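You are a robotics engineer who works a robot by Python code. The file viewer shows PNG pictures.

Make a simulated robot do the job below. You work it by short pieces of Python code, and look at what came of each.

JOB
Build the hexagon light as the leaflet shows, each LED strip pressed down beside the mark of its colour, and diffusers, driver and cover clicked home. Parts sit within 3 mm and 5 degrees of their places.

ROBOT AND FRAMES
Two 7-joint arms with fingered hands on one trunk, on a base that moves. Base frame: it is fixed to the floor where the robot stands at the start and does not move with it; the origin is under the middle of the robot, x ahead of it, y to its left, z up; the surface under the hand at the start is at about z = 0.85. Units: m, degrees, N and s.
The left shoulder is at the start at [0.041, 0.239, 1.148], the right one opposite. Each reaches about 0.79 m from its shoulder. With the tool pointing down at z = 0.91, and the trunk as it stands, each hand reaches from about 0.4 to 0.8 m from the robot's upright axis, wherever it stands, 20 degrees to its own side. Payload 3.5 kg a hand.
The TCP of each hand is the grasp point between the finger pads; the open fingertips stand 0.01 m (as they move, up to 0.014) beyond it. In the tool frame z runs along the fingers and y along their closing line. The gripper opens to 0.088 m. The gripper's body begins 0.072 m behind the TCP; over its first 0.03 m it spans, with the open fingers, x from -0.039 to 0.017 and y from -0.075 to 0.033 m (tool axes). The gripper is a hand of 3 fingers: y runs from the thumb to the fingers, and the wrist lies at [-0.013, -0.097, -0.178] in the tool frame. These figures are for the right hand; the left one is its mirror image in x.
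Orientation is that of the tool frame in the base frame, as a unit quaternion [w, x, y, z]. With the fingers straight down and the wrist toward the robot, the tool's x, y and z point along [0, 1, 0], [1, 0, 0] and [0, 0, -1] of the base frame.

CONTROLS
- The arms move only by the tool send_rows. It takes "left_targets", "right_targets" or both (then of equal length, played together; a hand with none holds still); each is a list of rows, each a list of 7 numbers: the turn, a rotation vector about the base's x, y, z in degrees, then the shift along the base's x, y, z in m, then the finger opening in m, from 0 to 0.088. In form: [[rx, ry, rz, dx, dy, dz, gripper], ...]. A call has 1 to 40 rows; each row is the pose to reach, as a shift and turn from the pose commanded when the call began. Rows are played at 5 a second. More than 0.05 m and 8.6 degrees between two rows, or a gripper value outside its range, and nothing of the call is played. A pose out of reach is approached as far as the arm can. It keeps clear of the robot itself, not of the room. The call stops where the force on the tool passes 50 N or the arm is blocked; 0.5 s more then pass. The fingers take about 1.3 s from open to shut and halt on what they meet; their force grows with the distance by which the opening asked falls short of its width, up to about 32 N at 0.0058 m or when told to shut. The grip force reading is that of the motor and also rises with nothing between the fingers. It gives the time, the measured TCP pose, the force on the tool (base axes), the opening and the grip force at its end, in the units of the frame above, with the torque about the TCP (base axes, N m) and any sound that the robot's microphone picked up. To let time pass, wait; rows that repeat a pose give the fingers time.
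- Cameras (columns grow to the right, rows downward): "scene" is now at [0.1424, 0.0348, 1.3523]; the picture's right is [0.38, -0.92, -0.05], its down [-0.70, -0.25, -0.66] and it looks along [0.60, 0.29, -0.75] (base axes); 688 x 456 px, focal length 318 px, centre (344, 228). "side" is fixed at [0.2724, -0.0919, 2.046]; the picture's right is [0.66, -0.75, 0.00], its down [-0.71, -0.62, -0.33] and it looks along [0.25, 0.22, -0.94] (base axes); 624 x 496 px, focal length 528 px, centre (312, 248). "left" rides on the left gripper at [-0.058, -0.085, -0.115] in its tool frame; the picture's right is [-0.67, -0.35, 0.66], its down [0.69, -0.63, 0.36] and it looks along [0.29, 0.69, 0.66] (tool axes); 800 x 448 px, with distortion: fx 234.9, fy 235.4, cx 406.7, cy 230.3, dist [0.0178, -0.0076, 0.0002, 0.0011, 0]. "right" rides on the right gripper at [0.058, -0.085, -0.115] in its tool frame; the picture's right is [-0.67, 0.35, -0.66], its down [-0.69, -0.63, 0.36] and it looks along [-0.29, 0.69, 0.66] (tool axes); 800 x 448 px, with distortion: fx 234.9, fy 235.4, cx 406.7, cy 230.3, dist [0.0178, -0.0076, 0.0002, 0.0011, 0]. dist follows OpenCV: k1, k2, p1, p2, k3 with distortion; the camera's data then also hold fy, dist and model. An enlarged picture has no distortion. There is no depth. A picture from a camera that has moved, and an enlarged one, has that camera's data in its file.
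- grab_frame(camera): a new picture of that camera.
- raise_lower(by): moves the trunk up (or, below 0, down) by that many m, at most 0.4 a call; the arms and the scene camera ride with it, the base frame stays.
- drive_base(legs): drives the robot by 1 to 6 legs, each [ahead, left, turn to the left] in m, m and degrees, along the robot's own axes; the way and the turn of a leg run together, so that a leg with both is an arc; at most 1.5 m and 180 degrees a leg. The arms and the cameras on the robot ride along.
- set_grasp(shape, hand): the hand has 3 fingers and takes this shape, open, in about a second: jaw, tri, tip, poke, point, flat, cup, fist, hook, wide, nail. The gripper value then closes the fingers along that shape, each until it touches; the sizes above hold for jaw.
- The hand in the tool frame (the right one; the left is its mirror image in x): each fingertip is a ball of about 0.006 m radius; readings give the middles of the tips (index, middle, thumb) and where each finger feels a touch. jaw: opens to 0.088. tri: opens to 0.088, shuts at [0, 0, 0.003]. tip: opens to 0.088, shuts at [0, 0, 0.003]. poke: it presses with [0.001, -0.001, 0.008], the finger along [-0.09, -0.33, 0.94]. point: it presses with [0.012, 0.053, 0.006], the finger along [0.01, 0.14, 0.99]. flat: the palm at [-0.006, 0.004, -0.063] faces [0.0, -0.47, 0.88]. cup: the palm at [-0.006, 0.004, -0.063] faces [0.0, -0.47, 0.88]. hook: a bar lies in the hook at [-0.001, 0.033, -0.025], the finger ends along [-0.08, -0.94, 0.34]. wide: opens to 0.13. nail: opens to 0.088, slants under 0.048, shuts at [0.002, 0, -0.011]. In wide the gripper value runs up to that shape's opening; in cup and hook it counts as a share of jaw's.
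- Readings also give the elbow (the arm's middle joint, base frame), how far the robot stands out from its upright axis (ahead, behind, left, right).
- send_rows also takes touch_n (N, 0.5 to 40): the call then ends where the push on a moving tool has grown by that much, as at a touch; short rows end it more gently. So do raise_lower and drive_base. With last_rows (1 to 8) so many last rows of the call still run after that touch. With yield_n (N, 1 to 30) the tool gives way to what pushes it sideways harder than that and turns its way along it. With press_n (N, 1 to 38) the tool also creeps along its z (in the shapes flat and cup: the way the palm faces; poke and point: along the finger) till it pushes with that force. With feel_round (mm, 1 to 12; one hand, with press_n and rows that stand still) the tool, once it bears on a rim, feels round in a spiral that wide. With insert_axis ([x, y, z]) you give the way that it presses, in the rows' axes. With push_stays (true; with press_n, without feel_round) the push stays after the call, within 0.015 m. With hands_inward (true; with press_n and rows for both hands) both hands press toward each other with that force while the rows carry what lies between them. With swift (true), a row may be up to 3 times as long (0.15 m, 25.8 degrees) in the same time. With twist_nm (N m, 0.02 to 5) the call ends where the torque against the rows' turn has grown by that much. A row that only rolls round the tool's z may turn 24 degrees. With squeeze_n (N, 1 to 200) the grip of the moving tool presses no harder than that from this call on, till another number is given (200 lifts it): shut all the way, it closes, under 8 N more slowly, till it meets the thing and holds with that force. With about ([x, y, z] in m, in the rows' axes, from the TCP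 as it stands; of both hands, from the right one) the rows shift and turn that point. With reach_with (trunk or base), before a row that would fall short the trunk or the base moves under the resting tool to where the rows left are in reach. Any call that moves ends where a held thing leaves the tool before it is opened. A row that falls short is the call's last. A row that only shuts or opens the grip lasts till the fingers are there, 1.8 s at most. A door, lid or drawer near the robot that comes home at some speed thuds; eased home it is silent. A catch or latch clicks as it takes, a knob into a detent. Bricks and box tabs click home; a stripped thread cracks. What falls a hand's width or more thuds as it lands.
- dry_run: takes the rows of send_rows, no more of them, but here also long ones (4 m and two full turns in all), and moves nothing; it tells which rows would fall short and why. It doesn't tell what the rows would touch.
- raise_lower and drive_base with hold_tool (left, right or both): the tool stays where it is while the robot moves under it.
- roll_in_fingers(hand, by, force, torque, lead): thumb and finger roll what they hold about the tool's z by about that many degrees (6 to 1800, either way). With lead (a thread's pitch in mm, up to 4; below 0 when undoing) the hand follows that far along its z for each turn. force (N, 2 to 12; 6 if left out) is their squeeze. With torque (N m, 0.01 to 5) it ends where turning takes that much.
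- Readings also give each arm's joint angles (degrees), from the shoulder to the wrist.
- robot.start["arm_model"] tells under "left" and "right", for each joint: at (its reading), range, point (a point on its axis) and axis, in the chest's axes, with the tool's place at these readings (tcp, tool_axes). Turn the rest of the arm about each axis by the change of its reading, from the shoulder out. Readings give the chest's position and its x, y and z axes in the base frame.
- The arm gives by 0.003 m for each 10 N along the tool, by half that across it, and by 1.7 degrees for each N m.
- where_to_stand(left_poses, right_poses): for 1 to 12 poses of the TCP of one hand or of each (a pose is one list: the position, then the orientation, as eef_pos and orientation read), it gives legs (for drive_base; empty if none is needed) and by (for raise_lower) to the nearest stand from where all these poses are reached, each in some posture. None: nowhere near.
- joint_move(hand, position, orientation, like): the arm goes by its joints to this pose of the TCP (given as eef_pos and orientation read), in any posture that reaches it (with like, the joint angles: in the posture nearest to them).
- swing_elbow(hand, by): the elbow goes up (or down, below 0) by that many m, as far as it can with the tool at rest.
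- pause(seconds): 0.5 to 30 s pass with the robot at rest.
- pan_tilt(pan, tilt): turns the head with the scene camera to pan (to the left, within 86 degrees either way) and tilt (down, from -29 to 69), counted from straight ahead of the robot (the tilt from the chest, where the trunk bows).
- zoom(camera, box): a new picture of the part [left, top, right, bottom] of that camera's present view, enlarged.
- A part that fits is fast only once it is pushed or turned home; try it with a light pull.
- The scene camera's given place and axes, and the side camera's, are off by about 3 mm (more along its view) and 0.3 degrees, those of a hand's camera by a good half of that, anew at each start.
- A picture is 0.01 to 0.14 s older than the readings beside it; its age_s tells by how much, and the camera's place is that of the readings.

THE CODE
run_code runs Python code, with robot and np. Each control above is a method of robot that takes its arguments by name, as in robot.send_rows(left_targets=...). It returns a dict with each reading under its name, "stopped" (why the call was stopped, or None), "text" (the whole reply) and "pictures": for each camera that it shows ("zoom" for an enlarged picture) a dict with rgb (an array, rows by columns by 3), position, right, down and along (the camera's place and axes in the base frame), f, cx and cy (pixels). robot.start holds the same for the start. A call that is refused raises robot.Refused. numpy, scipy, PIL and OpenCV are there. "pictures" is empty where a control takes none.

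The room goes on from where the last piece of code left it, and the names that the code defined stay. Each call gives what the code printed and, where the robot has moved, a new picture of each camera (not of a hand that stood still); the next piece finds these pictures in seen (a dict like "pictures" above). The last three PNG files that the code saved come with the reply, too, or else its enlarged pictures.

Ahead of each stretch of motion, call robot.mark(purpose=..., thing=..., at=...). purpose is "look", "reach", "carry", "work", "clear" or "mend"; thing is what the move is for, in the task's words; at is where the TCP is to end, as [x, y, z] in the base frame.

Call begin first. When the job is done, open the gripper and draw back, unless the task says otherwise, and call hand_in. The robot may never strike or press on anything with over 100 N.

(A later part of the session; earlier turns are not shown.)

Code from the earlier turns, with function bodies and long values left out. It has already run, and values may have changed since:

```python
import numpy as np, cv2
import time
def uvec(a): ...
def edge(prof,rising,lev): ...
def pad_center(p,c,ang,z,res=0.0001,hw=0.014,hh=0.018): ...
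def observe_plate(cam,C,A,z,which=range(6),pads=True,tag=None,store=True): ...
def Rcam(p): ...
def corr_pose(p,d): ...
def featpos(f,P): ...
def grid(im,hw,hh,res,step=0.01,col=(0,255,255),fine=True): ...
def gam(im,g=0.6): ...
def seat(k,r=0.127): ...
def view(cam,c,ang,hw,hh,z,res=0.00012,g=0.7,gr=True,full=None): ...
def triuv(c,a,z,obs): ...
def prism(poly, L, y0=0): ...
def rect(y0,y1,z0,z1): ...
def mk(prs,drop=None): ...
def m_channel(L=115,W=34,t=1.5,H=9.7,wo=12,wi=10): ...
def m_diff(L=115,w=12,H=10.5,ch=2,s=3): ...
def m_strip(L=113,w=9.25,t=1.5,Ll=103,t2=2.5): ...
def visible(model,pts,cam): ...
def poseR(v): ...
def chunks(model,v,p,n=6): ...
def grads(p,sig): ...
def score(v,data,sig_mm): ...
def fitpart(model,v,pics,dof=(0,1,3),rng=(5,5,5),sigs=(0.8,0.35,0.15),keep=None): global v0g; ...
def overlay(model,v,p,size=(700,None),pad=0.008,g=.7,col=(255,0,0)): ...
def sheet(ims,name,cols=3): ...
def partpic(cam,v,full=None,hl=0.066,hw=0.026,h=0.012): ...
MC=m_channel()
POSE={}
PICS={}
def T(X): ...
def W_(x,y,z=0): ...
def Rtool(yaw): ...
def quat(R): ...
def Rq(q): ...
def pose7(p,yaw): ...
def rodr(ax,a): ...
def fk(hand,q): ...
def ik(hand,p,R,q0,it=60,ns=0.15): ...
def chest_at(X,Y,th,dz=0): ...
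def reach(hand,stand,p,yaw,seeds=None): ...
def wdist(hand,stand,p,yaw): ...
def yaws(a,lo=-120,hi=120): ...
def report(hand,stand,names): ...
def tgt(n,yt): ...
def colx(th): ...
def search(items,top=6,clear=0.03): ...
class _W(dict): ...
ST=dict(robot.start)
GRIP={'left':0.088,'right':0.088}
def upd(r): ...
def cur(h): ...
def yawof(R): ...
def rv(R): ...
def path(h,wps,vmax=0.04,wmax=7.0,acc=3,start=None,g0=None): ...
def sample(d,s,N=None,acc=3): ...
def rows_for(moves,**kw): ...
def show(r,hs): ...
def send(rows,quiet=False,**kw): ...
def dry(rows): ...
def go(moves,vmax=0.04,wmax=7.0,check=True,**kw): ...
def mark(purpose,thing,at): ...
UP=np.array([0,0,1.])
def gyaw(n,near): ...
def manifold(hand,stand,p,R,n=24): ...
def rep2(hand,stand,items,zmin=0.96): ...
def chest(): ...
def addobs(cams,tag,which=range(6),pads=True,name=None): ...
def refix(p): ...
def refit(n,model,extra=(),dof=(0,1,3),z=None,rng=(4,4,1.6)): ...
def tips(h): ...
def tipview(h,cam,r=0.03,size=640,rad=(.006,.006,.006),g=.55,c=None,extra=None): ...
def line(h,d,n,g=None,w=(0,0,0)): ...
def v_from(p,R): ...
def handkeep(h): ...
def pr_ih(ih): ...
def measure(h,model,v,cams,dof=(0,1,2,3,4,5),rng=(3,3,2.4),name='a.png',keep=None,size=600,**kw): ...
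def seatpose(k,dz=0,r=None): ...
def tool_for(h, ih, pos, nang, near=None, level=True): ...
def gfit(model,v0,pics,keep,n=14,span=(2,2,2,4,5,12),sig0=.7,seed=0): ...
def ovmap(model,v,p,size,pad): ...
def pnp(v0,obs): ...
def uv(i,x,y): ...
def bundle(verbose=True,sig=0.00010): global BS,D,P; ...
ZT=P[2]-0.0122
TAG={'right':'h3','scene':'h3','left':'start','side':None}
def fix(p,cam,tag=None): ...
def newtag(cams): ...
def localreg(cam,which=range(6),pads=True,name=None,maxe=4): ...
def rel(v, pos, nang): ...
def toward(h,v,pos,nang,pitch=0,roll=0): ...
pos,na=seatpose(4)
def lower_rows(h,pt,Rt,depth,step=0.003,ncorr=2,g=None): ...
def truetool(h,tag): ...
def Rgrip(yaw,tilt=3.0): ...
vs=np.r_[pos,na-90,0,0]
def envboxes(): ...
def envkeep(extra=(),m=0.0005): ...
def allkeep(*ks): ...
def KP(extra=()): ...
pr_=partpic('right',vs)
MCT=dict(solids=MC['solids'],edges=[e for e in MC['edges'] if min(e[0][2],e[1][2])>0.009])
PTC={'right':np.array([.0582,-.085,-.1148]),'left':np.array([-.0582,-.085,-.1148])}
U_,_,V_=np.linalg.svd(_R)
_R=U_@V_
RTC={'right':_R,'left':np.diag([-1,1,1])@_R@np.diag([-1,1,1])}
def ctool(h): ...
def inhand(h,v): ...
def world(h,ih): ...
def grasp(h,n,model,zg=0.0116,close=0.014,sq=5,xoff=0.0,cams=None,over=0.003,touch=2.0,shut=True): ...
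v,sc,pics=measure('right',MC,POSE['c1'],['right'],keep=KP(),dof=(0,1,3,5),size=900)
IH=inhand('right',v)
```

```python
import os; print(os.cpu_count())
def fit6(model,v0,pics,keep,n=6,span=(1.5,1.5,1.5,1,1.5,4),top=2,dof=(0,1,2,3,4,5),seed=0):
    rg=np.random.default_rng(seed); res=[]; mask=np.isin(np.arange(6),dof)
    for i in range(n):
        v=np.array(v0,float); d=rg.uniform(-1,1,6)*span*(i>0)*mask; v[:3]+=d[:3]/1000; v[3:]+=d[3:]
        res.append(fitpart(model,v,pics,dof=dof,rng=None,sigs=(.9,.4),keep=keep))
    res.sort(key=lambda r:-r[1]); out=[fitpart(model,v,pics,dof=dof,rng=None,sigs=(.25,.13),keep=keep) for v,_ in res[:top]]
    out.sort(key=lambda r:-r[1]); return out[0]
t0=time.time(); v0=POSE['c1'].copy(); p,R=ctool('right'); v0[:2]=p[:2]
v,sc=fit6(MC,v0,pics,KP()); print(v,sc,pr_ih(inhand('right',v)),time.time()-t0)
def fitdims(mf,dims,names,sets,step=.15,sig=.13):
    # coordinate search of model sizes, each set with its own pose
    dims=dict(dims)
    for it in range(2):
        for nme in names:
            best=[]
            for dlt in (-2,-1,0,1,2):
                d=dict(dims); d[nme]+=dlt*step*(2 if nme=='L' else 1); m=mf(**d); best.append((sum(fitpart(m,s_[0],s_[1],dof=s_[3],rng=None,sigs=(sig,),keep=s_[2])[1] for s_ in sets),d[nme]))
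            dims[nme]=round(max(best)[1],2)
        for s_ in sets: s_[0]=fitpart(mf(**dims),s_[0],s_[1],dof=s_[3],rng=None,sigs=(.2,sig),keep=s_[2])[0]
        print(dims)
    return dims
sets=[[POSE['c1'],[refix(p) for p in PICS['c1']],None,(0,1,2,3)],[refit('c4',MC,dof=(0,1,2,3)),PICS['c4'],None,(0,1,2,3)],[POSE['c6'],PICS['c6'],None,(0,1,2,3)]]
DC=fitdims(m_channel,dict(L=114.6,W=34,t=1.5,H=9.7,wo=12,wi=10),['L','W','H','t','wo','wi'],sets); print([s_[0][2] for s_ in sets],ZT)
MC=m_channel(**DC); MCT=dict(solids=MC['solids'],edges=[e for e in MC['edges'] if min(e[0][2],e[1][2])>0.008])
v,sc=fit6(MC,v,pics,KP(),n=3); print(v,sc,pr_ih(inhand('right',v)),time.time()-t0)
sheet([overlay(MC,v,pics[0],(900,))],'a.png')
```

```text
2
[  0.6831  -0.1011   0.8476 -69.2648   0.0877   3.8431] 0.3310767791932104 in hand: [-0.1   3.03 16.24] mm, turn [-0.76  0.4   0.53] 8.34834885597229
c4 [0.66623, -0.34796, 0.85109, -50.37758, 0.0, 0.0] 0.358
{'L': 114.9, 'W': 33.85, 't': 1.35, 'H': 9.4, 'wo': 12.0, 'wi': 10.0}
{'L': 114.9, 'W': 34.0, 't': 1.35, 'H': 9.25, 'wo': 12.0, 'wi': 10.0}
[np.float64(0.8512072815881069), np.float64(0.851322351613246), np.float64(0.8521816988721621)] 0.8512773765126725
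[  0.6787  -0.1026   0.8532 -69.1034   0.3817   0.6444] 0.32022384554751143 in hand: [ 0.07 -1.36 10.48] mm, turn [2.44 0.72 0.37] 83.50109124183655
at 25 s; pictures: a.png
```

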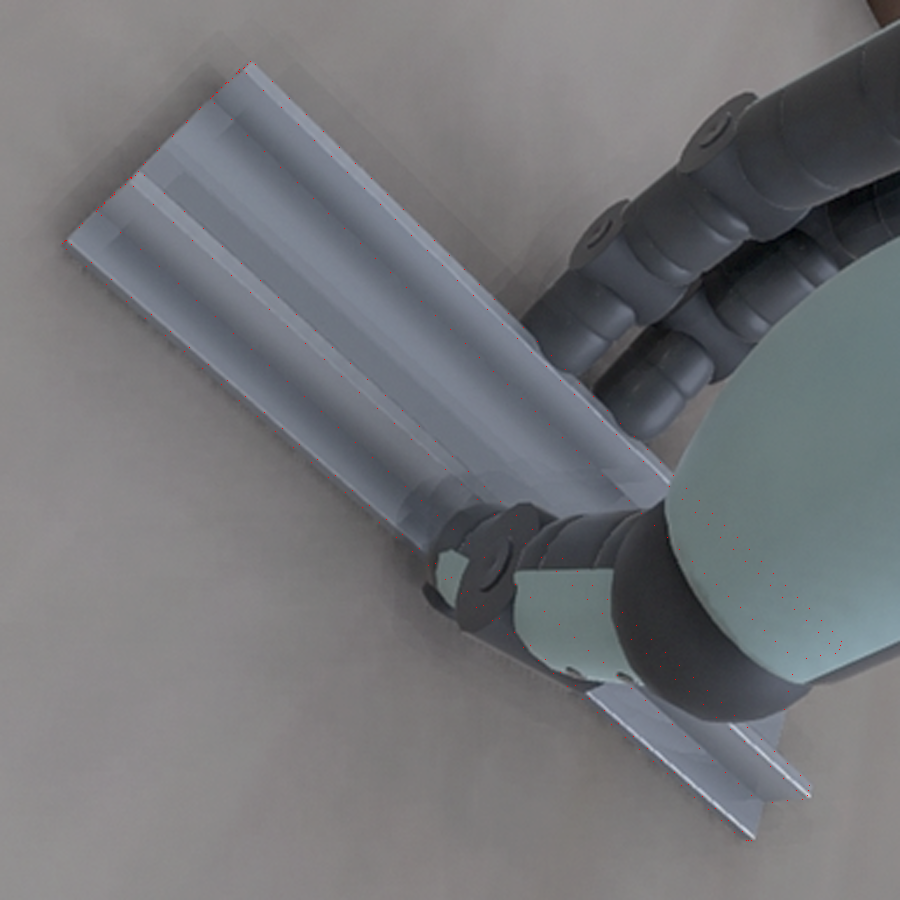

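```python
IH=inhand('right',v)
def carry(h,ih,pos,na,near,thing,hover=0.018,lift=0.06,via=None,other=None,**kw):
    pt,Rt=tool_for(h,ih,pos+UP*hover,na,near=near+P[3]); p,R=cur(h); pc,Rc=ctool(h); off=(p-pc)*0.7; pt=pt+off
    mark('carry',thing,pt-UP*hover)
    mv={h:[(np.r_[p[:2],max(p[2]+lift,pt[2]+0.03)],None,None)]+(via or [])+[(pt+UP*0.035,Rt,None),(pt,None,None)]}
    if other: mv.update(other)
    return go(mv,**kw)
def look(h,model,ih,pos,na,cams=None,n=4,name='a.png',marks=range(6),extra=(),size=620,span=(1.2,1.2,1.2,1,1.5,3),**kw):
    cams=cams or [h,'scene','side']
    if h in cams: localreg(h,marks,pads=False)
    if 'scene' in cams: localreg('scene',pads=False)
    v0=world(h,ih); pics=[partpic(c,v0,**kw) for c in cams]; kp=KP(extra)
    v,sc=fit6(model,v0,pics,kp,n=n,span=span); ih=inhand(h,v)
    print('score',round(sc,3),'rel',rel(v,pos,na),pr_ih(ih))
    if name: sheet([overlay(model,v,p,(size,)) for p in pics],name,3)
    return v,ih,pics
pos,na=seatpose(3)
r=carry('right',IH,pos,na,0,'channel')
v,IH,pics=look('right',MC,IH,pos,na)
```

```text
right: t=27.8 p=[0.4241 0.1009 0.8904] yaw=23.11 tilt=[ 0.33 -2.41] F=[0.1, -0.5, -1.0] T=[0.0, -0.01, -0.03] w=0.0217 f=4.2 q=[93.5, 22.3, -87.8, 107.8, 67.8, -89.7, 118.8] elb=[0.3759, -0.2279, 1.1356]
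  stopped: None {'right_touch': [[0.0053, 0.0118, 0.0031], [-0.0103, 0.0113, 0.0023], [0.0005, -0.0119, 0.0027]], "right joints allow a turn about the tool's z of": [50.0, -310.0]}
right reg [('m', 1), ('m', 2), ('m', 3), ('m', 4)] raw err [ 0.02 -1.22] rms 0.1
scene reg [('m', 0), ('m', 1), ('m', 2), ('m', 5)] raw err [0.01 0.04] rms 0.05
score 0.418 rel [ 1.04  1.23 17.03  0.21  1.33 -0.79] in hand: [ 0.4  -1.18 10.7 ] mm, turn [ 1.7   1.91 -0.02]
at 28 s; pictures: scene, right, side, a.png
```

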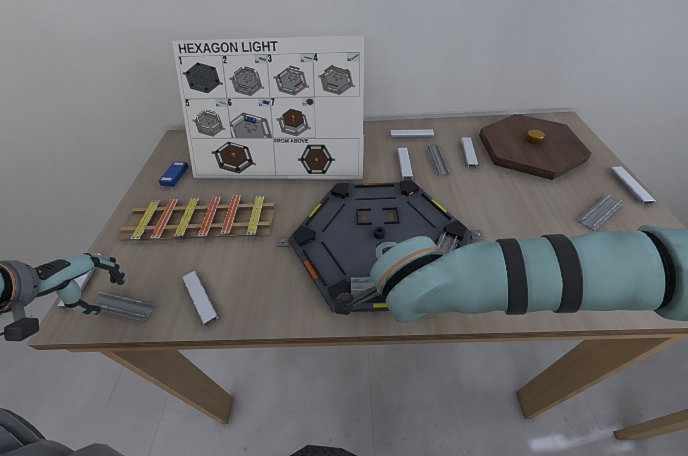

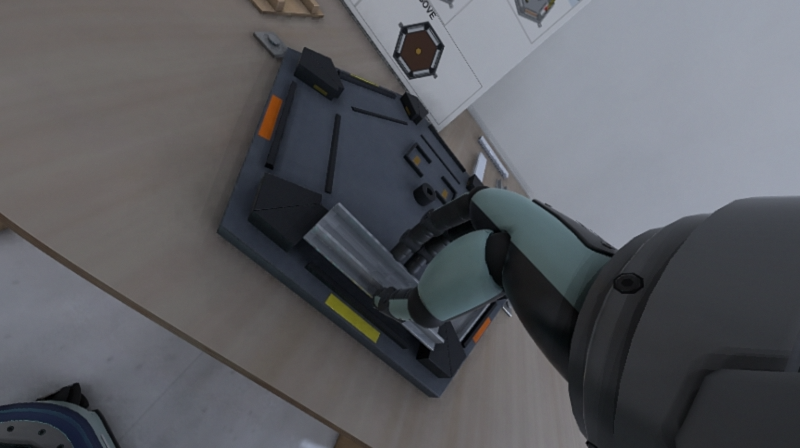

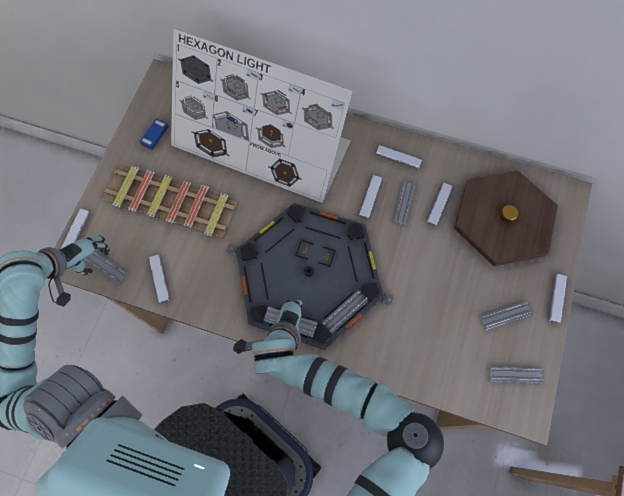

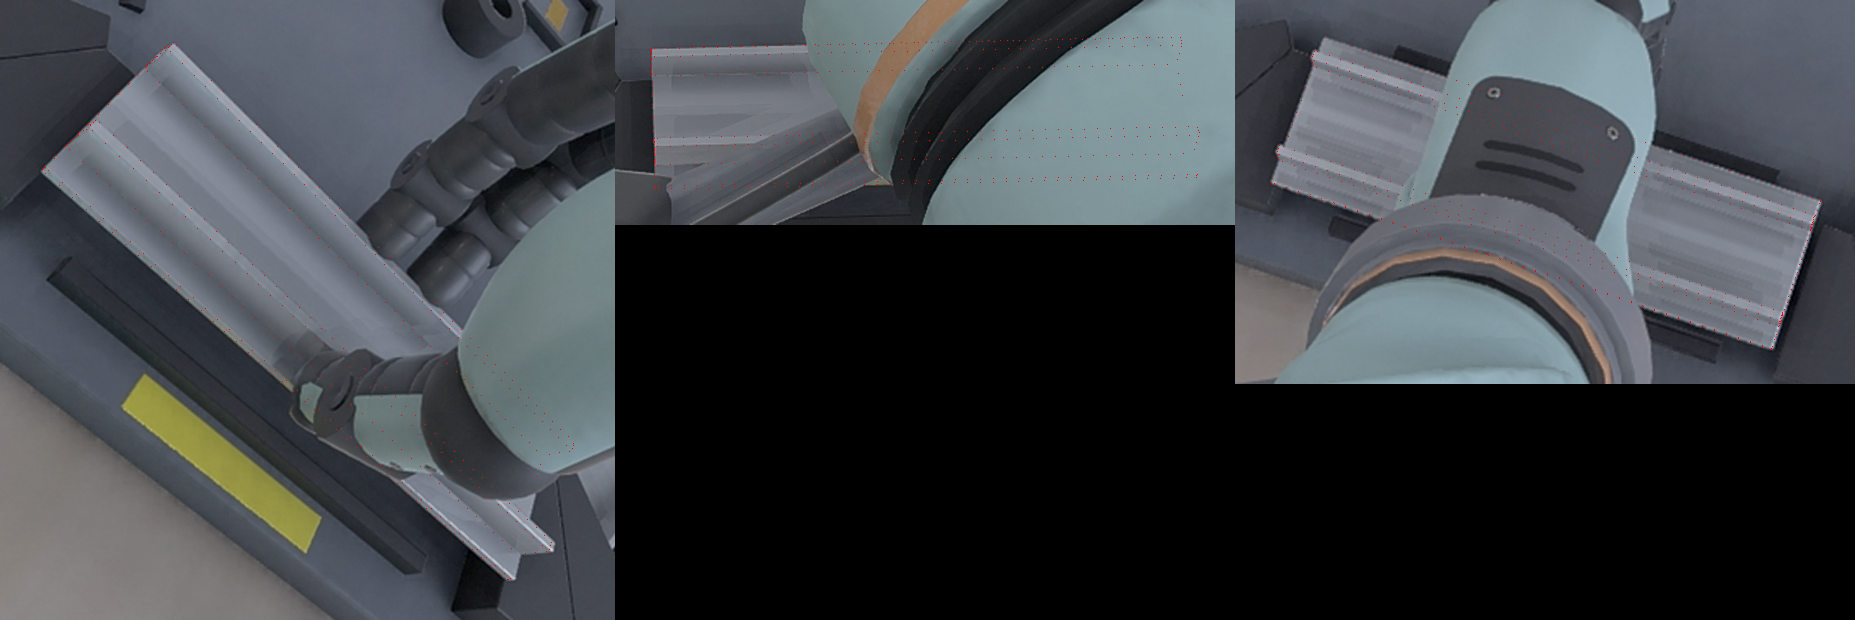

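```python
def toward(h,v,pos,nang,pitch=0,roll=0):
    U=uvec(nang-90); R=poseR(v); Rd=poseR([0,0,0,nang-90,-pitch,roll])
    if R[:,0]@U<0: Rd=Rd@np.diag([-1,-1,1])
    dR=Rd@R.T; p,Rt=cur(h); pc,_=ctool(h); return p+(pos+dR@(pc-v[:3])-pc),dR@Rt
def setdown(h,v,pos,na,top,bottom,touch=2.5,step=0.003,**kw):
    pt,Rt=toward(h,v,pos+UP*top,na,**kw)
    return send({h:lower_rows(h,pt,Rt,top-bottom,step=step)},touch_n=touch)
r=setdown('right',v,pos,na,0.016,-0.0005)
v,IH,pics=look('right',MC,IH,pos,na,cams=['right','side'],size=900)
```

```text
right: t=29.8 p=[0.4271 0.1012 0.8789] yaw=23.13 tilt=[-1.17 -2.39] F=[0.0, 0.4, -0.1] T=[0.0, -0.02, 0.01] w=0.0193 f=5.3 q=[93.0, 21.1, -88.6, 105.9, 67.7, -89.9, 117.9] elb=[0.3762, -0.2224, 1.1331]
  stopped: stopped in row 8 (right hand): the force on the tool changed by as much as was asked; the commanded pose now lies on the row's line, as far along as the tool got {'right_touch': [[0.0049, 0.0123, 0.0043], [-0.0105, 0.0115, 0.0025], [-0.0001, -0.0124, 0.0024]], "right joints allow a turn about the tool's z of": [50.0, -180.0], 'stopped in row 8 (right hand)': "the force on the tool changed by as much as was asked; the commanded pose now lies on the row's line, as far along as the tool got"}
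right reg [('m', 2), ('m', 3), ('m', 4)] raw err [ 0.43 -0.14] rms 0.02
score 0.388 rel [-1.56 -1.    6.48  0.53 -5.76 -0.06] in hand: [-0.91 -1.32 11.35] mm, turn [ 1.85 -3.72 -0.38]
at 30 s; pictures: scene, right, side, a.png
```

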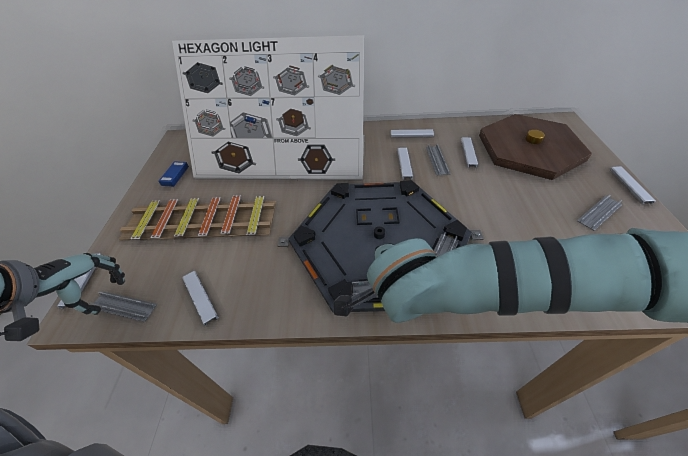

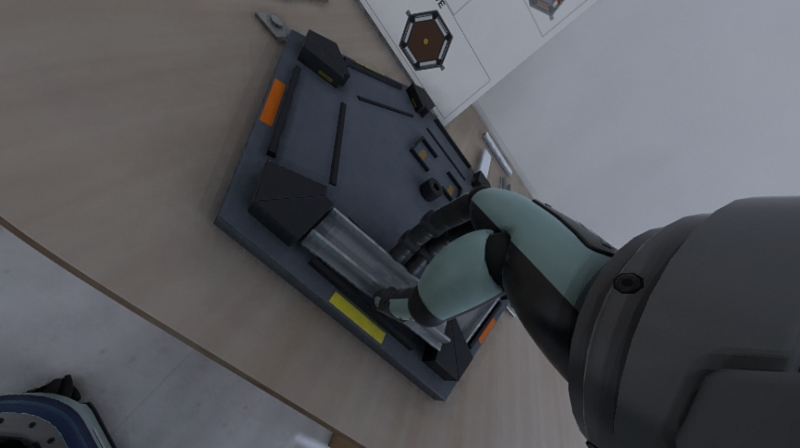

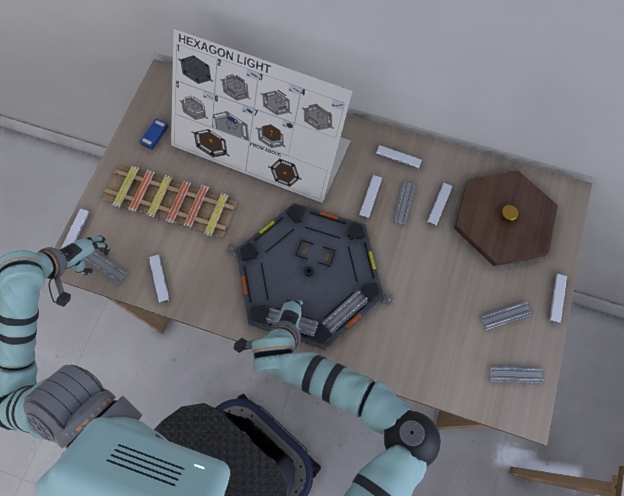

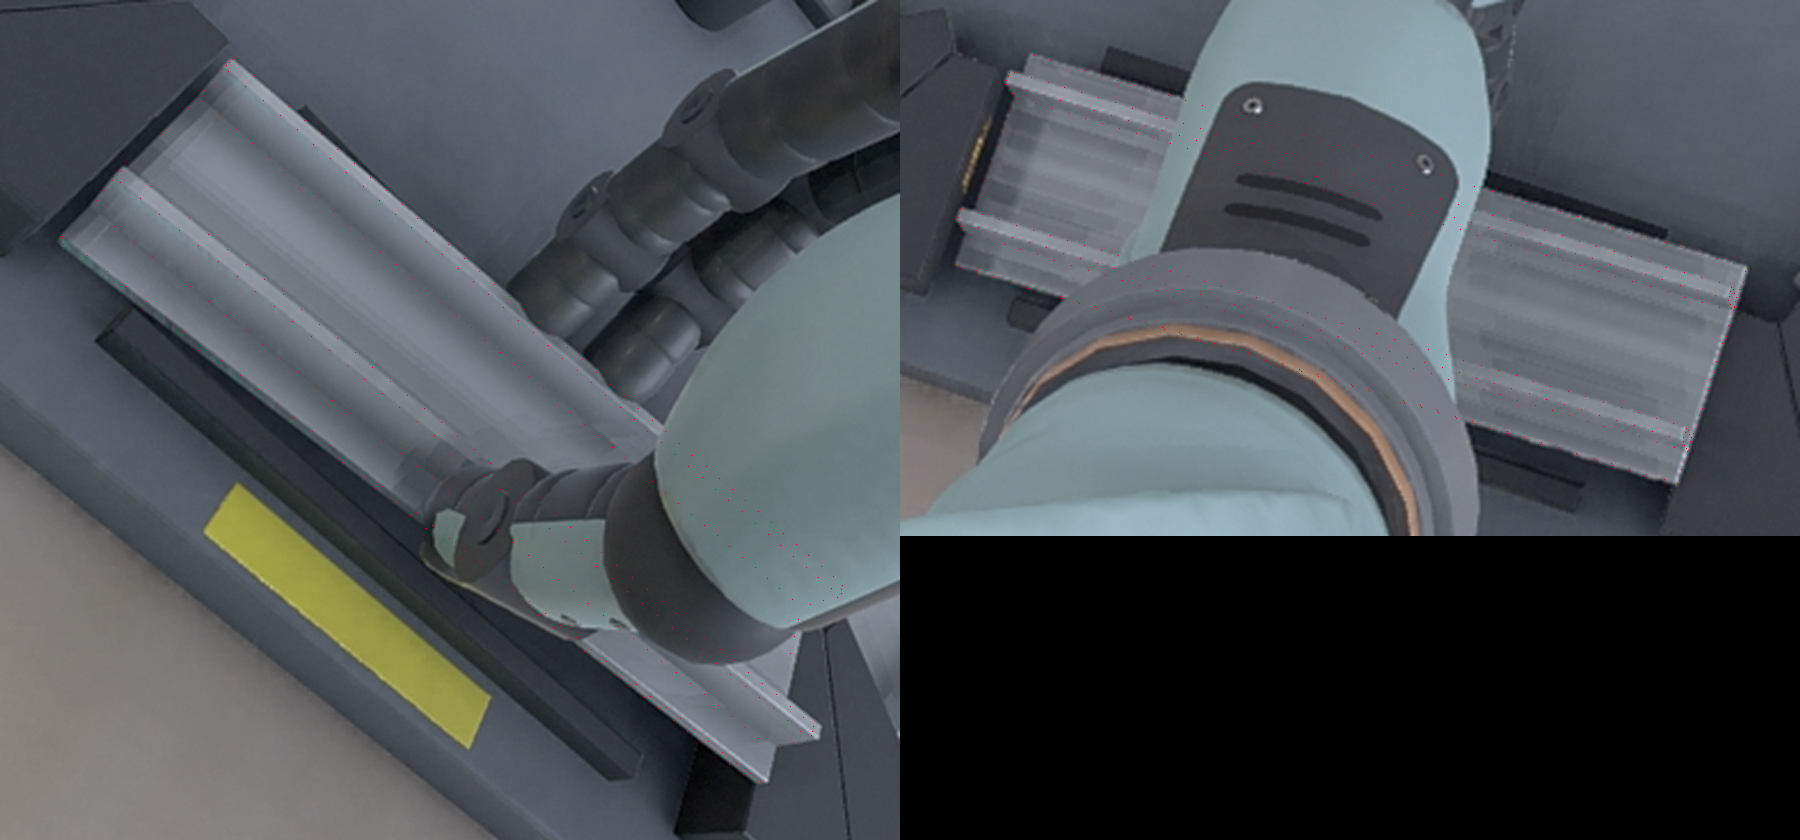

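```python
def part_rows(h,v,pos,na,seq):
    # seq: (along,out,up mm, yaw,pitch,roll deg, grip or None, rows)
    p,R=cur(h); pc,_=ctool(h); U=uvec(na-90);V=uvec(na); Rv=poseR(v); prev=np.r_[np.zeros(6),GRIP[h]]; rows=[]
    for a,o,u,yw,pi,ro,g,n in seq:
        Rd=poseR([0,0,0,na-90+yw,-pi,ro])
        if Rv[:,0]@U<0: Rd=Rd@np.diag([-1,-1,1])
        dR=Rd@Rv.T; row=np.r_[rv(dR),pos+(U*a+V*o+UP*u)/1000+dR@(pc-v[:3])-pc,prev[6] if g is None else g]
        rows+=[prev+(row-prev)*(i+1)/n for i in range(n)]; prev=row
    return np.array(rows)
rows=part_rows('right',v,pos,na,[(0.5,0,7.2,0,-5.8,0,None,2),(0.5,0,7.2,0,-5.8,0,None,1),(0.7,0,4.0,0,-1.5,0,None,3)]); print(rows)
r=send({'right':rows},touch_n=5)
v,IH,pics=look('right',MC,IH,pos,na,cams=['right','side'],size=900)
```

```text
[[-0.0296  0.0191 -0.2669 -0.0008  0.0008  0.0004  0.014 ]
 [-0.0592  0.0382 -0.5338 -0.0017  0.0015  0.0007  0.014 ]
 [-0.0592  0.0382 -0.5338 -0.0017  0.0015  0.0007  0.014 ]
 [ 1.2593  0.6002 -0.533  -0.0016  0.0013 -0.0003  0.014 ]
 [ 2.5779  1.1623 -0.5321 -0.0015  0.0011 -0.0014  0.014 ]
 [ 3.8964  1.7243 -0.5313 -0.0014  0.0009 -0.0024  0.014 ]]
right: t=31.4 p=[0.4248 0.0999 0.8776] yaw=22.50 tilt=[ 2.58 -0.48] F=[-0.1, 0.4, -0.2] T=[0.0, -0.02, -0.02] w=0.0193 f=4.8 q=[90.8, 22.9, -87.5, 107.0, 65.3, -86.5, 117.9] elb=[0.3737, -0.2323, 1.1224]
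  stopped: None {'right_touch': [[0.005, 0.012, 0.0039], [-0.0108, 0.0124, 0.003], [-0.0013, -0.0126, 0.004]], "right joints allow a turn about the tool's z of": [50.0, -50.0]}
right reg [('m', 2), ('m', 3), ('m', 4)] raw err [ 0.98 -0.45] rms 0.03
score 0.423 rel [0.33 0.98 4.11 0.08 0.22 0.35] in hand: [-0.58 -1.46 11.03] mm, turn [ 2.   -1.91 -0.42]
at 31 s; pictures: scene, right, side, a.png
```

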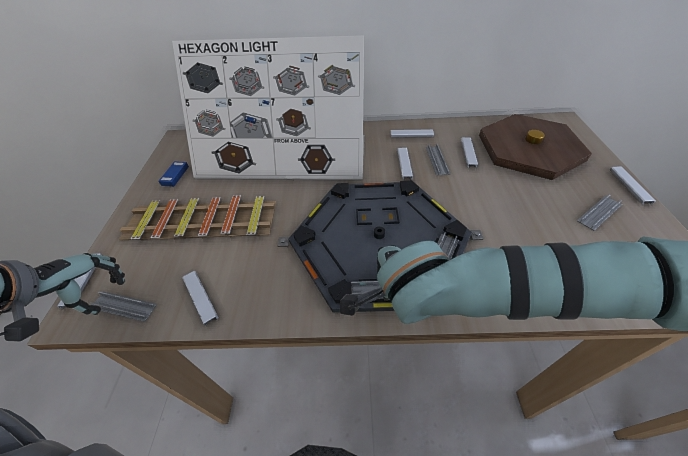

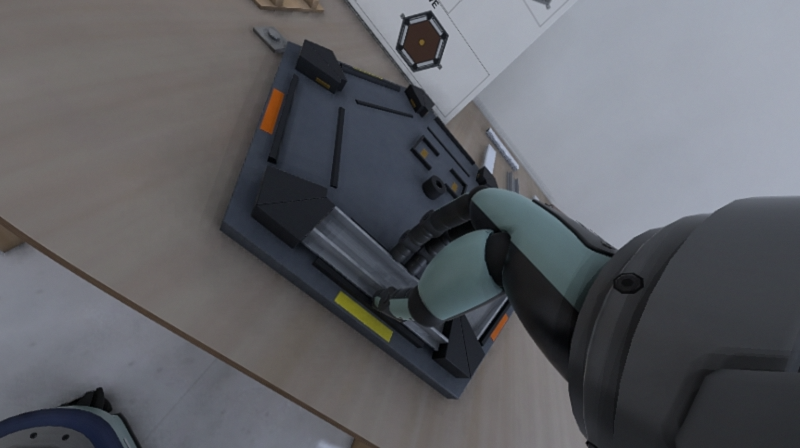

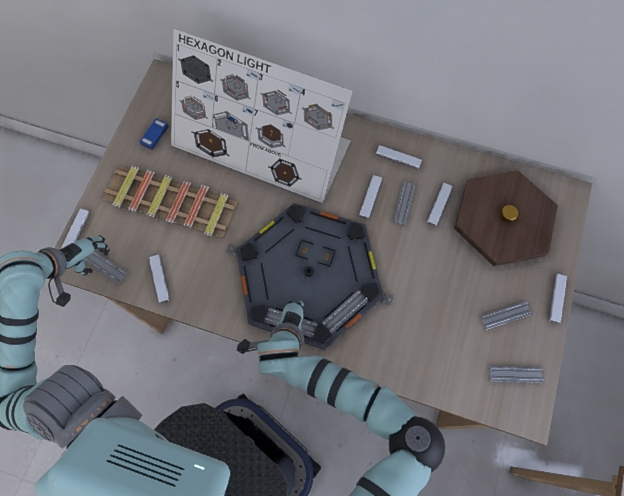

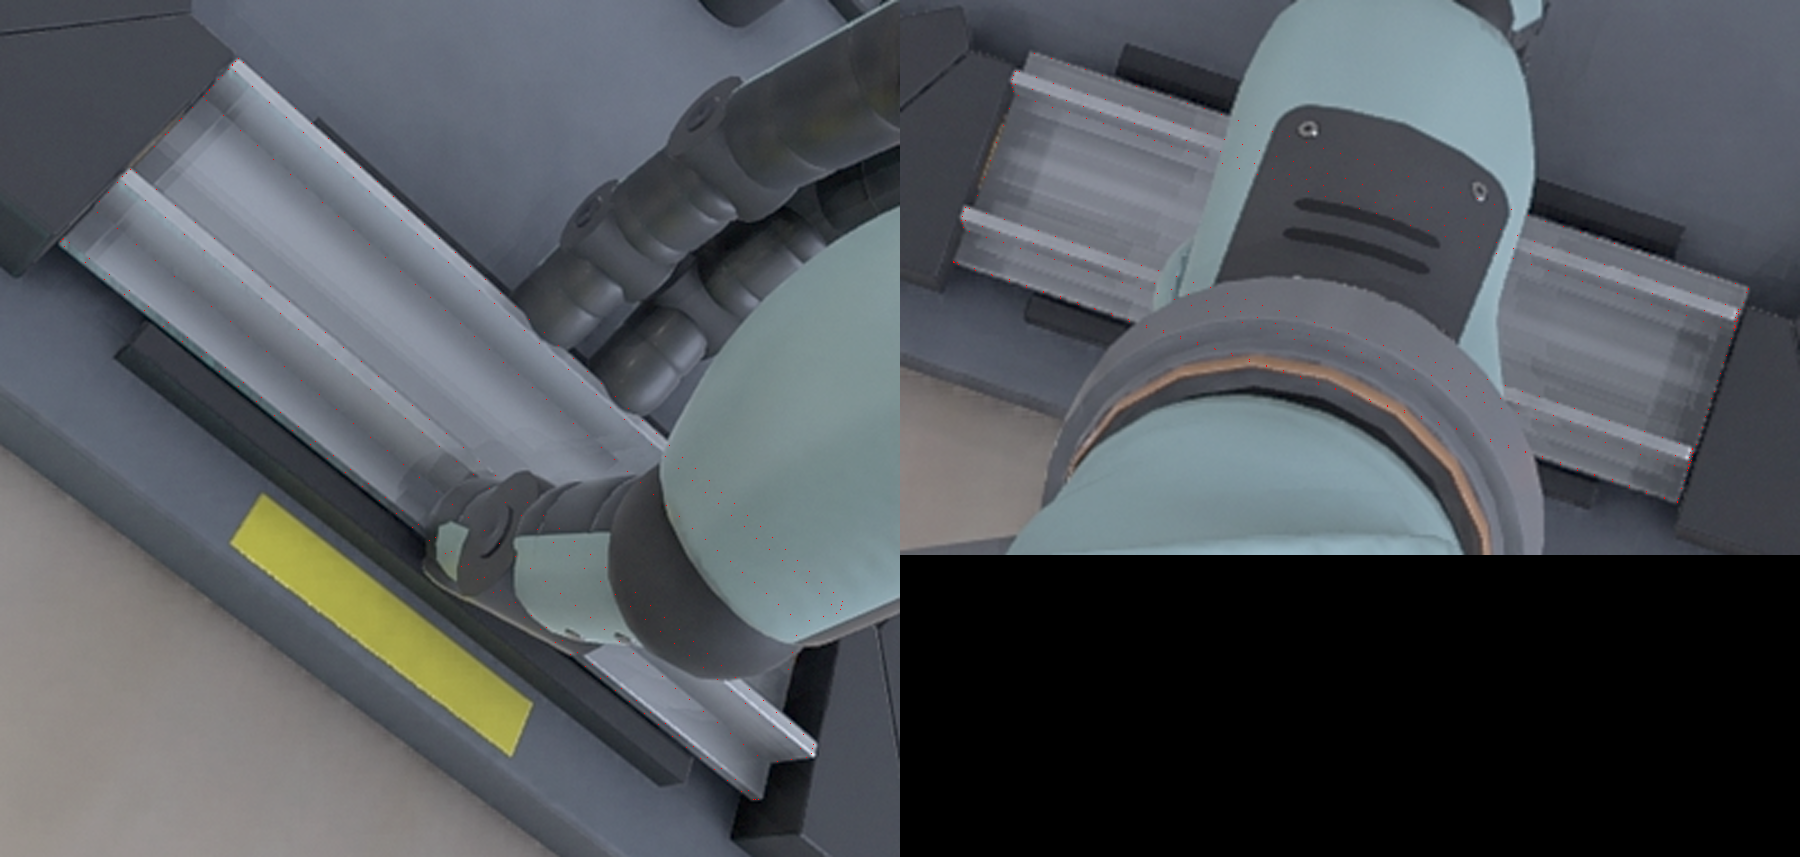

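```python
mark('clear','channel',cur('right')[0]+UP*0.08)
d=-uvec(na)*0.0005
r=send({'right':np.array([np.r_[0,0,0,d,0.014],np.r_[0,0,0,d,0.033]])})
p,R=cur('right')
parkR=W_(-0.12,-0.2,0.13)
r=go({'right':[(p+UP*0.06,None,0.042),(parkR,Rgrip(P[3]+25),None)]})
def seated(k,model=None,dz=0,cams=('scene','side'),name='a.png',dofs=[(0,1,3),(0,1,2,3,4,5)],reg=True):
    pos,na=seatpose(k,dz); vs=np.r_[pos,na-90,0,0]
    if reg and 'scene' in cams: localreg('scene',pads=False)
    pics=[partpic(c,vs) for c in cams]; out=[]
    for dof in dofs:
        v,sc=fitpart(model or MCT,vs,pics,dof=dof,rng=(1,1,.8) if len(dof)==3 else None,sigs=(.6,.4,.2,.13),keep=KP()); print('seat',k,round(sc,3),rel(v,pos,na)); out.append(v); vs=v
    if name: sheet([overlay(MC if model is None else model,out[0],p,(800,)) for p in pics],name,3)
    return out[0],pics
CH={}
CH[3],_=seated(3)
```

```text
right: t=32.8 p=[0.4249 0.1    0.8776] yaw=22.50 tilt=[ 2.58 -0.48] F=[0.2, -0.1, 0.0] T=[0.03, 0.0, 0.0] w=0.0314 f=0.1 q=[90.8, 22.8, -87.5, 107.0, 65.3, -86.5, 117.9] elb=[0.3737, -0.2323, 1.1224]
  stopped: None {"right joints allow a turn about the tool's z of": [50.0, -50.0]}
right: t=35.1 p=[ 0.5061 -0.0808  0.9834] yaw=47.44 tilt=[ 2.51 -2.08] F=[1.2, -0.3, 0.3] T=[0.0, -0.02, 0.0] w=0.0406 f=0.0 q=[89.6, 63.0, -77.3, 112.4, 89.3, -53.3, 43.3] elb=[0.312, -0.4203, 1.191]
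  stopped: None {"right joints allow a turn about the tool's z of": [140.0, -100.0]}
scene reg [('m', 0), ('m', 1), ('m', 2), ('m', 3), ('m', 4), ('m', 5)] raw err [-0.   -0.02] rms 0.05
seat 3 0.428 [0.57 0.15 0.   0.05 0.   0.  ]
seat 3 0.442 [ 0.69  0.4   0.68  0.04 -0.04 -0.11]
at 35 s; pictures: scene, right, side, a.png
```

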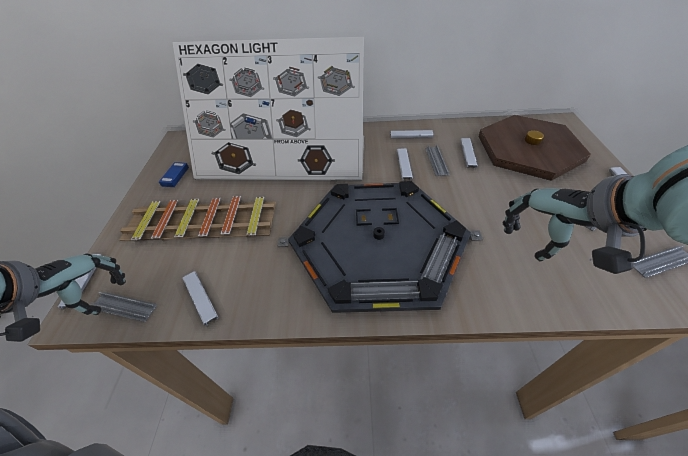

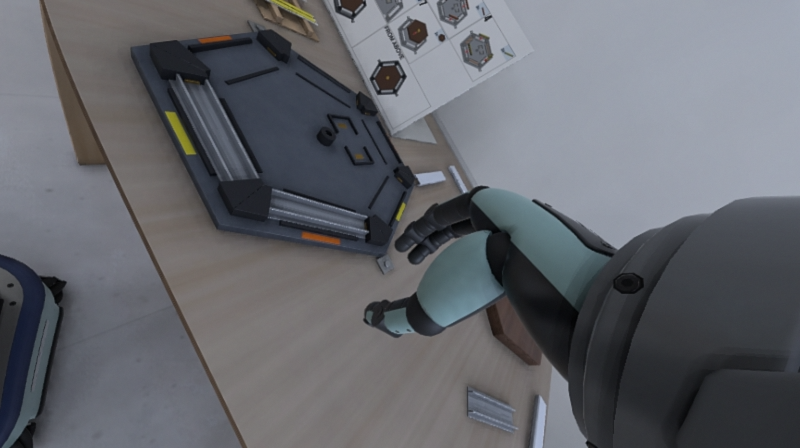

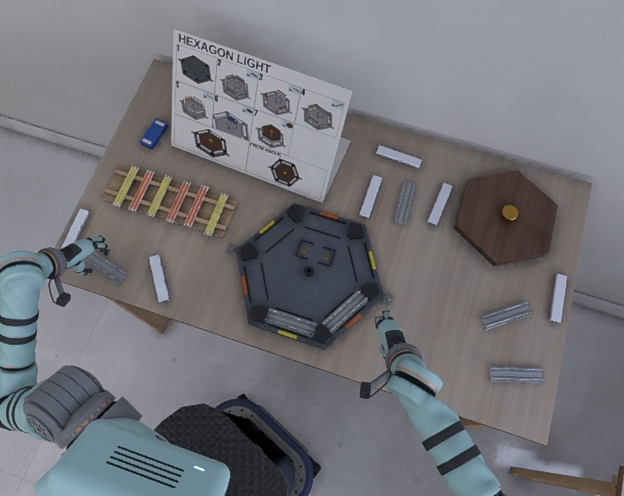

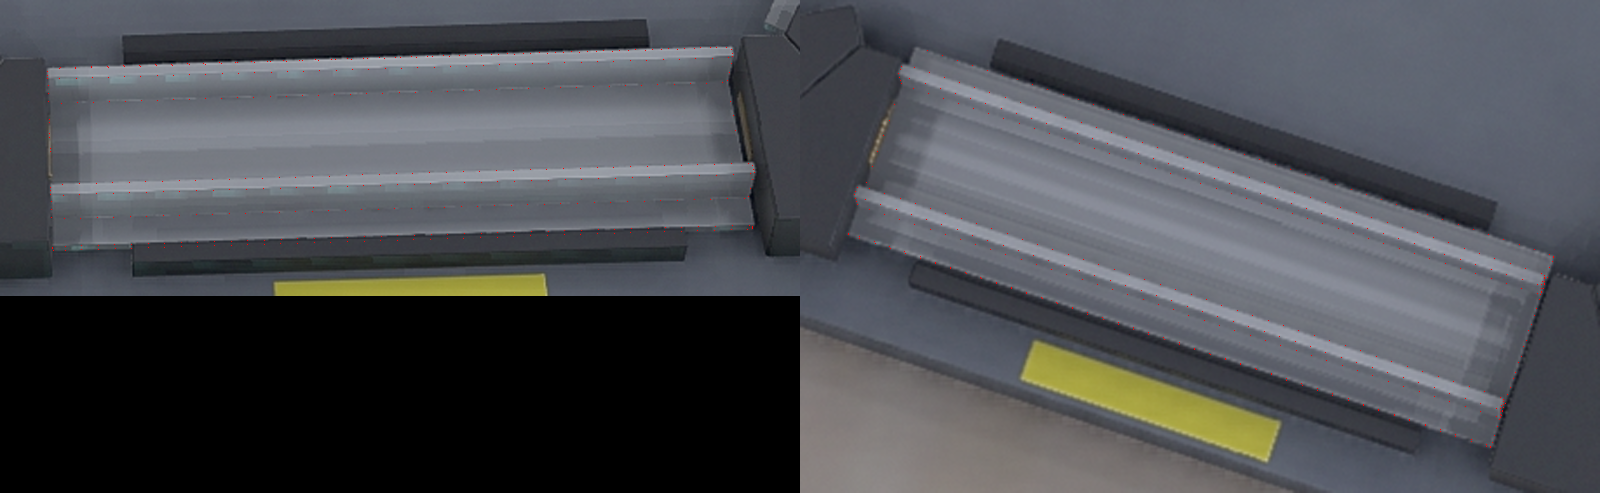

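```python
mark('reach','channel',POSE['c6'][:3]+UP*0.0116)
POSE['c6'][2]=ZT
r=grasp('left','c6',MC,over=0.005)
def held(h,model,v0,name='a.png',n=4,cams=None,dof=(0,1,2,3,4,5),**kw):
    newtag([h]); v0=np.array(v0,float); pics=[partpic(c,v0,**kw) for c in (cams or [h])]; p,R=ctool(h); y=R[:,1]*[1,1,0]
    v0[:3]+=y*((p-v0[:3])@y-0.0005)
    v,sc=fit6(model,v0,pics,KP(),n=n,span=(1.2,1.2,1,1,1,2),dof=dof); ih=inhand(h,v); print('score',round(sc,3),v,pr_ih(ih))
    if name: sheet([overlay(model,v,p,(800,)) for p in pics],name)
    return ih
IH=held('left',MC,POSE['c6'])
```

```text
centre by [1.  1.7 0. ] 0.29 height 38.0 score 0.274
left: t=37.8 p=[0.2349 0.5258 0.8616] yaw=8.60 tilt=[ 0.45 -2.81] F=[0.0, 0.7, 1.1] T=[0.01, 0.01, -0.06] w=0.0412 f=0.1 q=[-19.0, 20.9, 57.4, 127.2, 90.0, -103.9, 11.9] elb=[-0.0723, 0.3668, 0.8975]
  stopped: stopped in row 11 (left hand): the force on the tool changed by as much as was asked; the commanded pose now lies on the row's line, as far along as the tool got {'left_touch': [None, None, [-0.0021, -0.0303, 0.0098]], "left joints allow a turn about the tool's z of": [260.0, -230.0], 'stopped in row 11 (left hand)': "the force on the tool changed by as much as was asked; the commanded pose now lies on the row's line, as far along as the tool got"}
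[[-0.0051, 0.026, 0.0024], [0.0094, 0.0268, 0.0039], [0.0002, -0.0269, 0.0032]]
left: t=38.8 p=[0.2348 0.5259 0.862 ] yaw=8.60 tilt=[ 0.45 -2.81] F=[-0.2, -0.2, -0.1] T=[0.01, -0.04, 0.02] w=0.0227 f=5.1 q=[-19.0, 20.9, 57.5, 127.3, 90.1, -103.8, 11.9] elb=[-0.0723, 0.3668, 0.8975]
  stopped: None {'left_touch': [[-0.0052, 0.0124, 0.0036], [0.0082, 0.0111, 0.0026], [0.0001, -0.012, 0.0012]], "left joints allow a turn about the tool's z of": [260.0, -230.0]}
[[-0.0051, 0.0168, 0.0034], [0.0085, 0.0166, 0.0024], [-0.0003, -0.017, 0.0016]]
score 0.335 [  0.2368   0.527    0.8505 -81.9761   0.0682   2.2497] in hand: [-0.25  1.28 12.72] mm, turn [0.8  0.15 0.59]
at 39 s; pictures: scene, left, side, a.png
```

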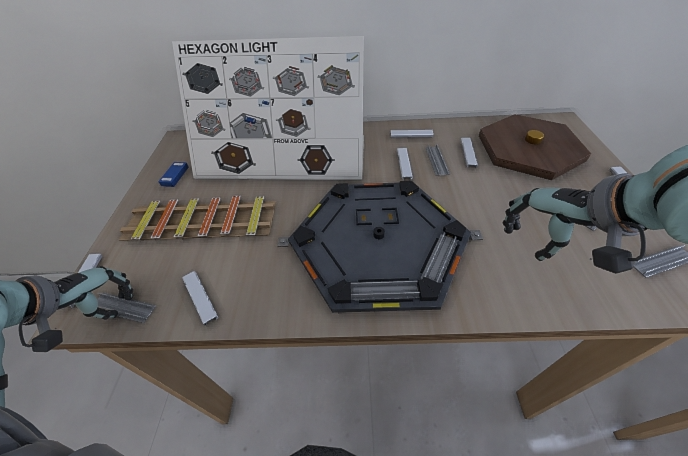

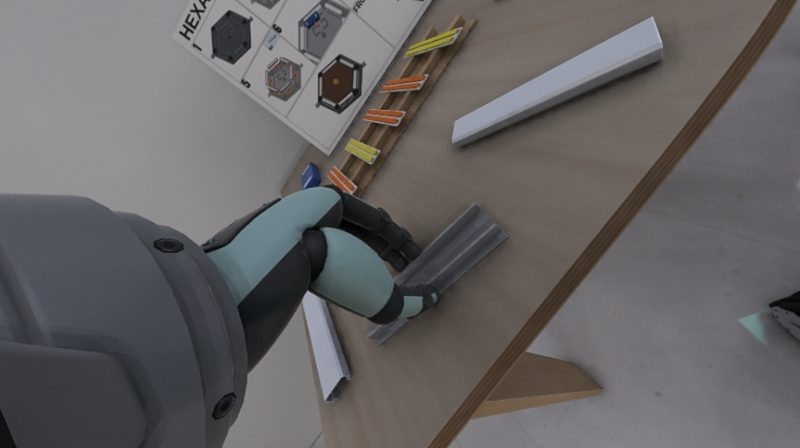

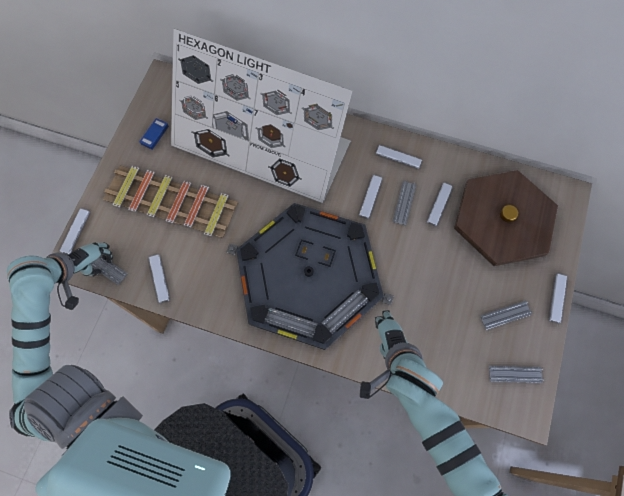

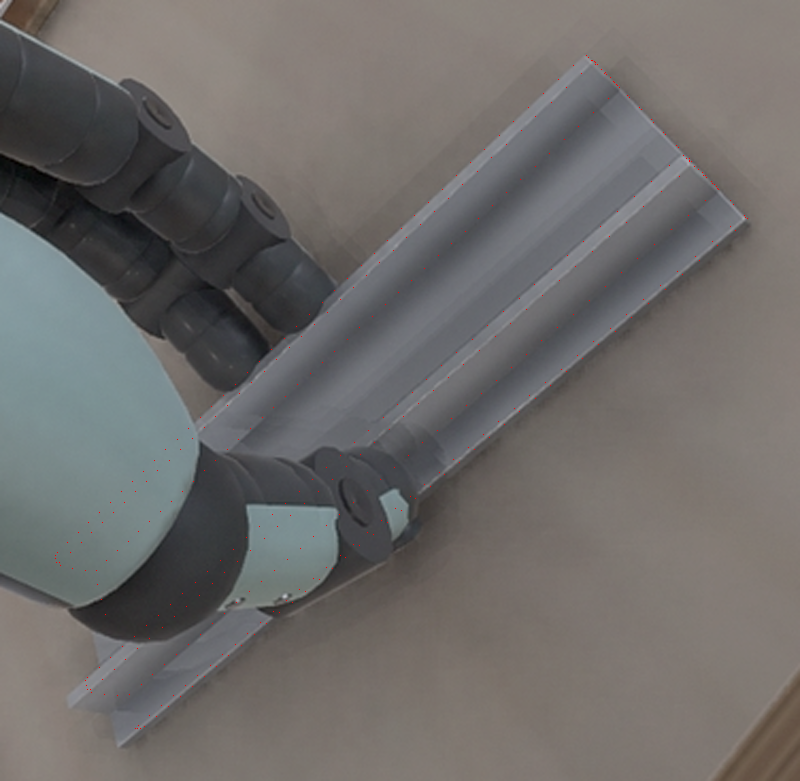

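```python
def tool_for(h,ih,pos,nang,near,pitch=0,roll=0):
    best=None
    for F in (np.eye(3),np.diag([-1,-1,1])):
        Rt=poseR([0,0,0,nang-90,-pitch,roll])@F@ih[1].T; e=abs((yawof(Rt)-near+180)%360-180)
        if best is None or e<best[0]: best=(e,Rt)
    Rt=best[1]; return pos-Rt@ih[0],Rt
def carry(h,ih,pos,na,near,thing,hover=0.018,lift=0.06,via=None,other=None,pitch=0,along=0,roll=0,drop=0.035,**kw):
    pt,Rt=tool_for(h,ih,pos+UP*hover+uvec(na-90)*along,na,near+P[3],pitch,roll); p,R=cur(h); pc,Rc=ctool(h); pt=pt+(p-pc)*0.7
    mark('carry',thing,pt-UP*(hover-0.004))
    mv={h:[(np.r_[p[:2],max(p[2]+lift,pt[2]+0.03)],None,None)]+(via or [])+[(pt+UP*drop,Rt,None),(pt,None,None)]}
    if other: mv.update(other)
    return go(mv,**kw)
def chan_carry(h,ih,k,near,s,**kw):
    pos,na=seatpose(k); r=carry(h,ih,pos,na,near,'channel',hover=0.0215,pitch=-5*s,along=-0.0025*s,**kw); return look(h,MC,ih,pos,na)
def chan_insert(h,v,k,s,**kw):
    pos,na=seatpose(k)
    rows=part_rows(h,v,pos,na,[(-2.5*s,0,18,0,-5*s,0,None,2),(-2.0*s,0,14,0,-5*s,0,None,1),(0.9*s,0,13,0,-4.5*s,0,None,2),(0.9*s,0,9,0,-1*s,0,None,2),(0.3*s,0,4.2,0,0,0,None,2)])
    r=send({h:rows},touch_n=6); return look(h,MC,inh[h],pos,na,**kw)
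inh={}
IH=(np.array([-.0003,0,.011]),IH[1]); 
v,inh['left'],pics=chan_carry('left',IH,2,-60,-1)
```

```text
left: t=41.8 p=[0.4397 0.2249 0.8942] yaw=-37.02 tilt=[ 3.12 -3.69] F=[-1.5, -0.2, -0.3] T=[0.01, -0.01, 0.01] w=0.0213 f=4.7 q=[20.3, 36.3, -3.4, 128.6, 80.2, -109.4, 32.7] elb=[0.1521, 0.4117, 0.9113]
  stopped: None {'left_touch': [[-0.0051, 0.0127, 0.0026], [0.0094, 0.0122, 0.0029], [0.0003, -0.0118, 0.0029]], "left joints allow a turn about the tool's z of": [270.0, -100.0]}
left reg [('m', 1), ('m', 2), ('m', 3), ('m', 4)] raw err [ 1.05 -0.04] rms 0.06
scene reg [('m', 0), ('m', 2), ('m', 3), ('m', 4), ('m', 5)] raw err [ 0.04 -0.02] rms 0.06
score 0.412 rel [-0.78  2.12 21.75 -0.6   5.38  1.65] in hand: [-0.05 -2.1   8.89] mm, turn [2.73 0.7  0.91]
at 42 s; pictures: scene, left, side, a.png
```

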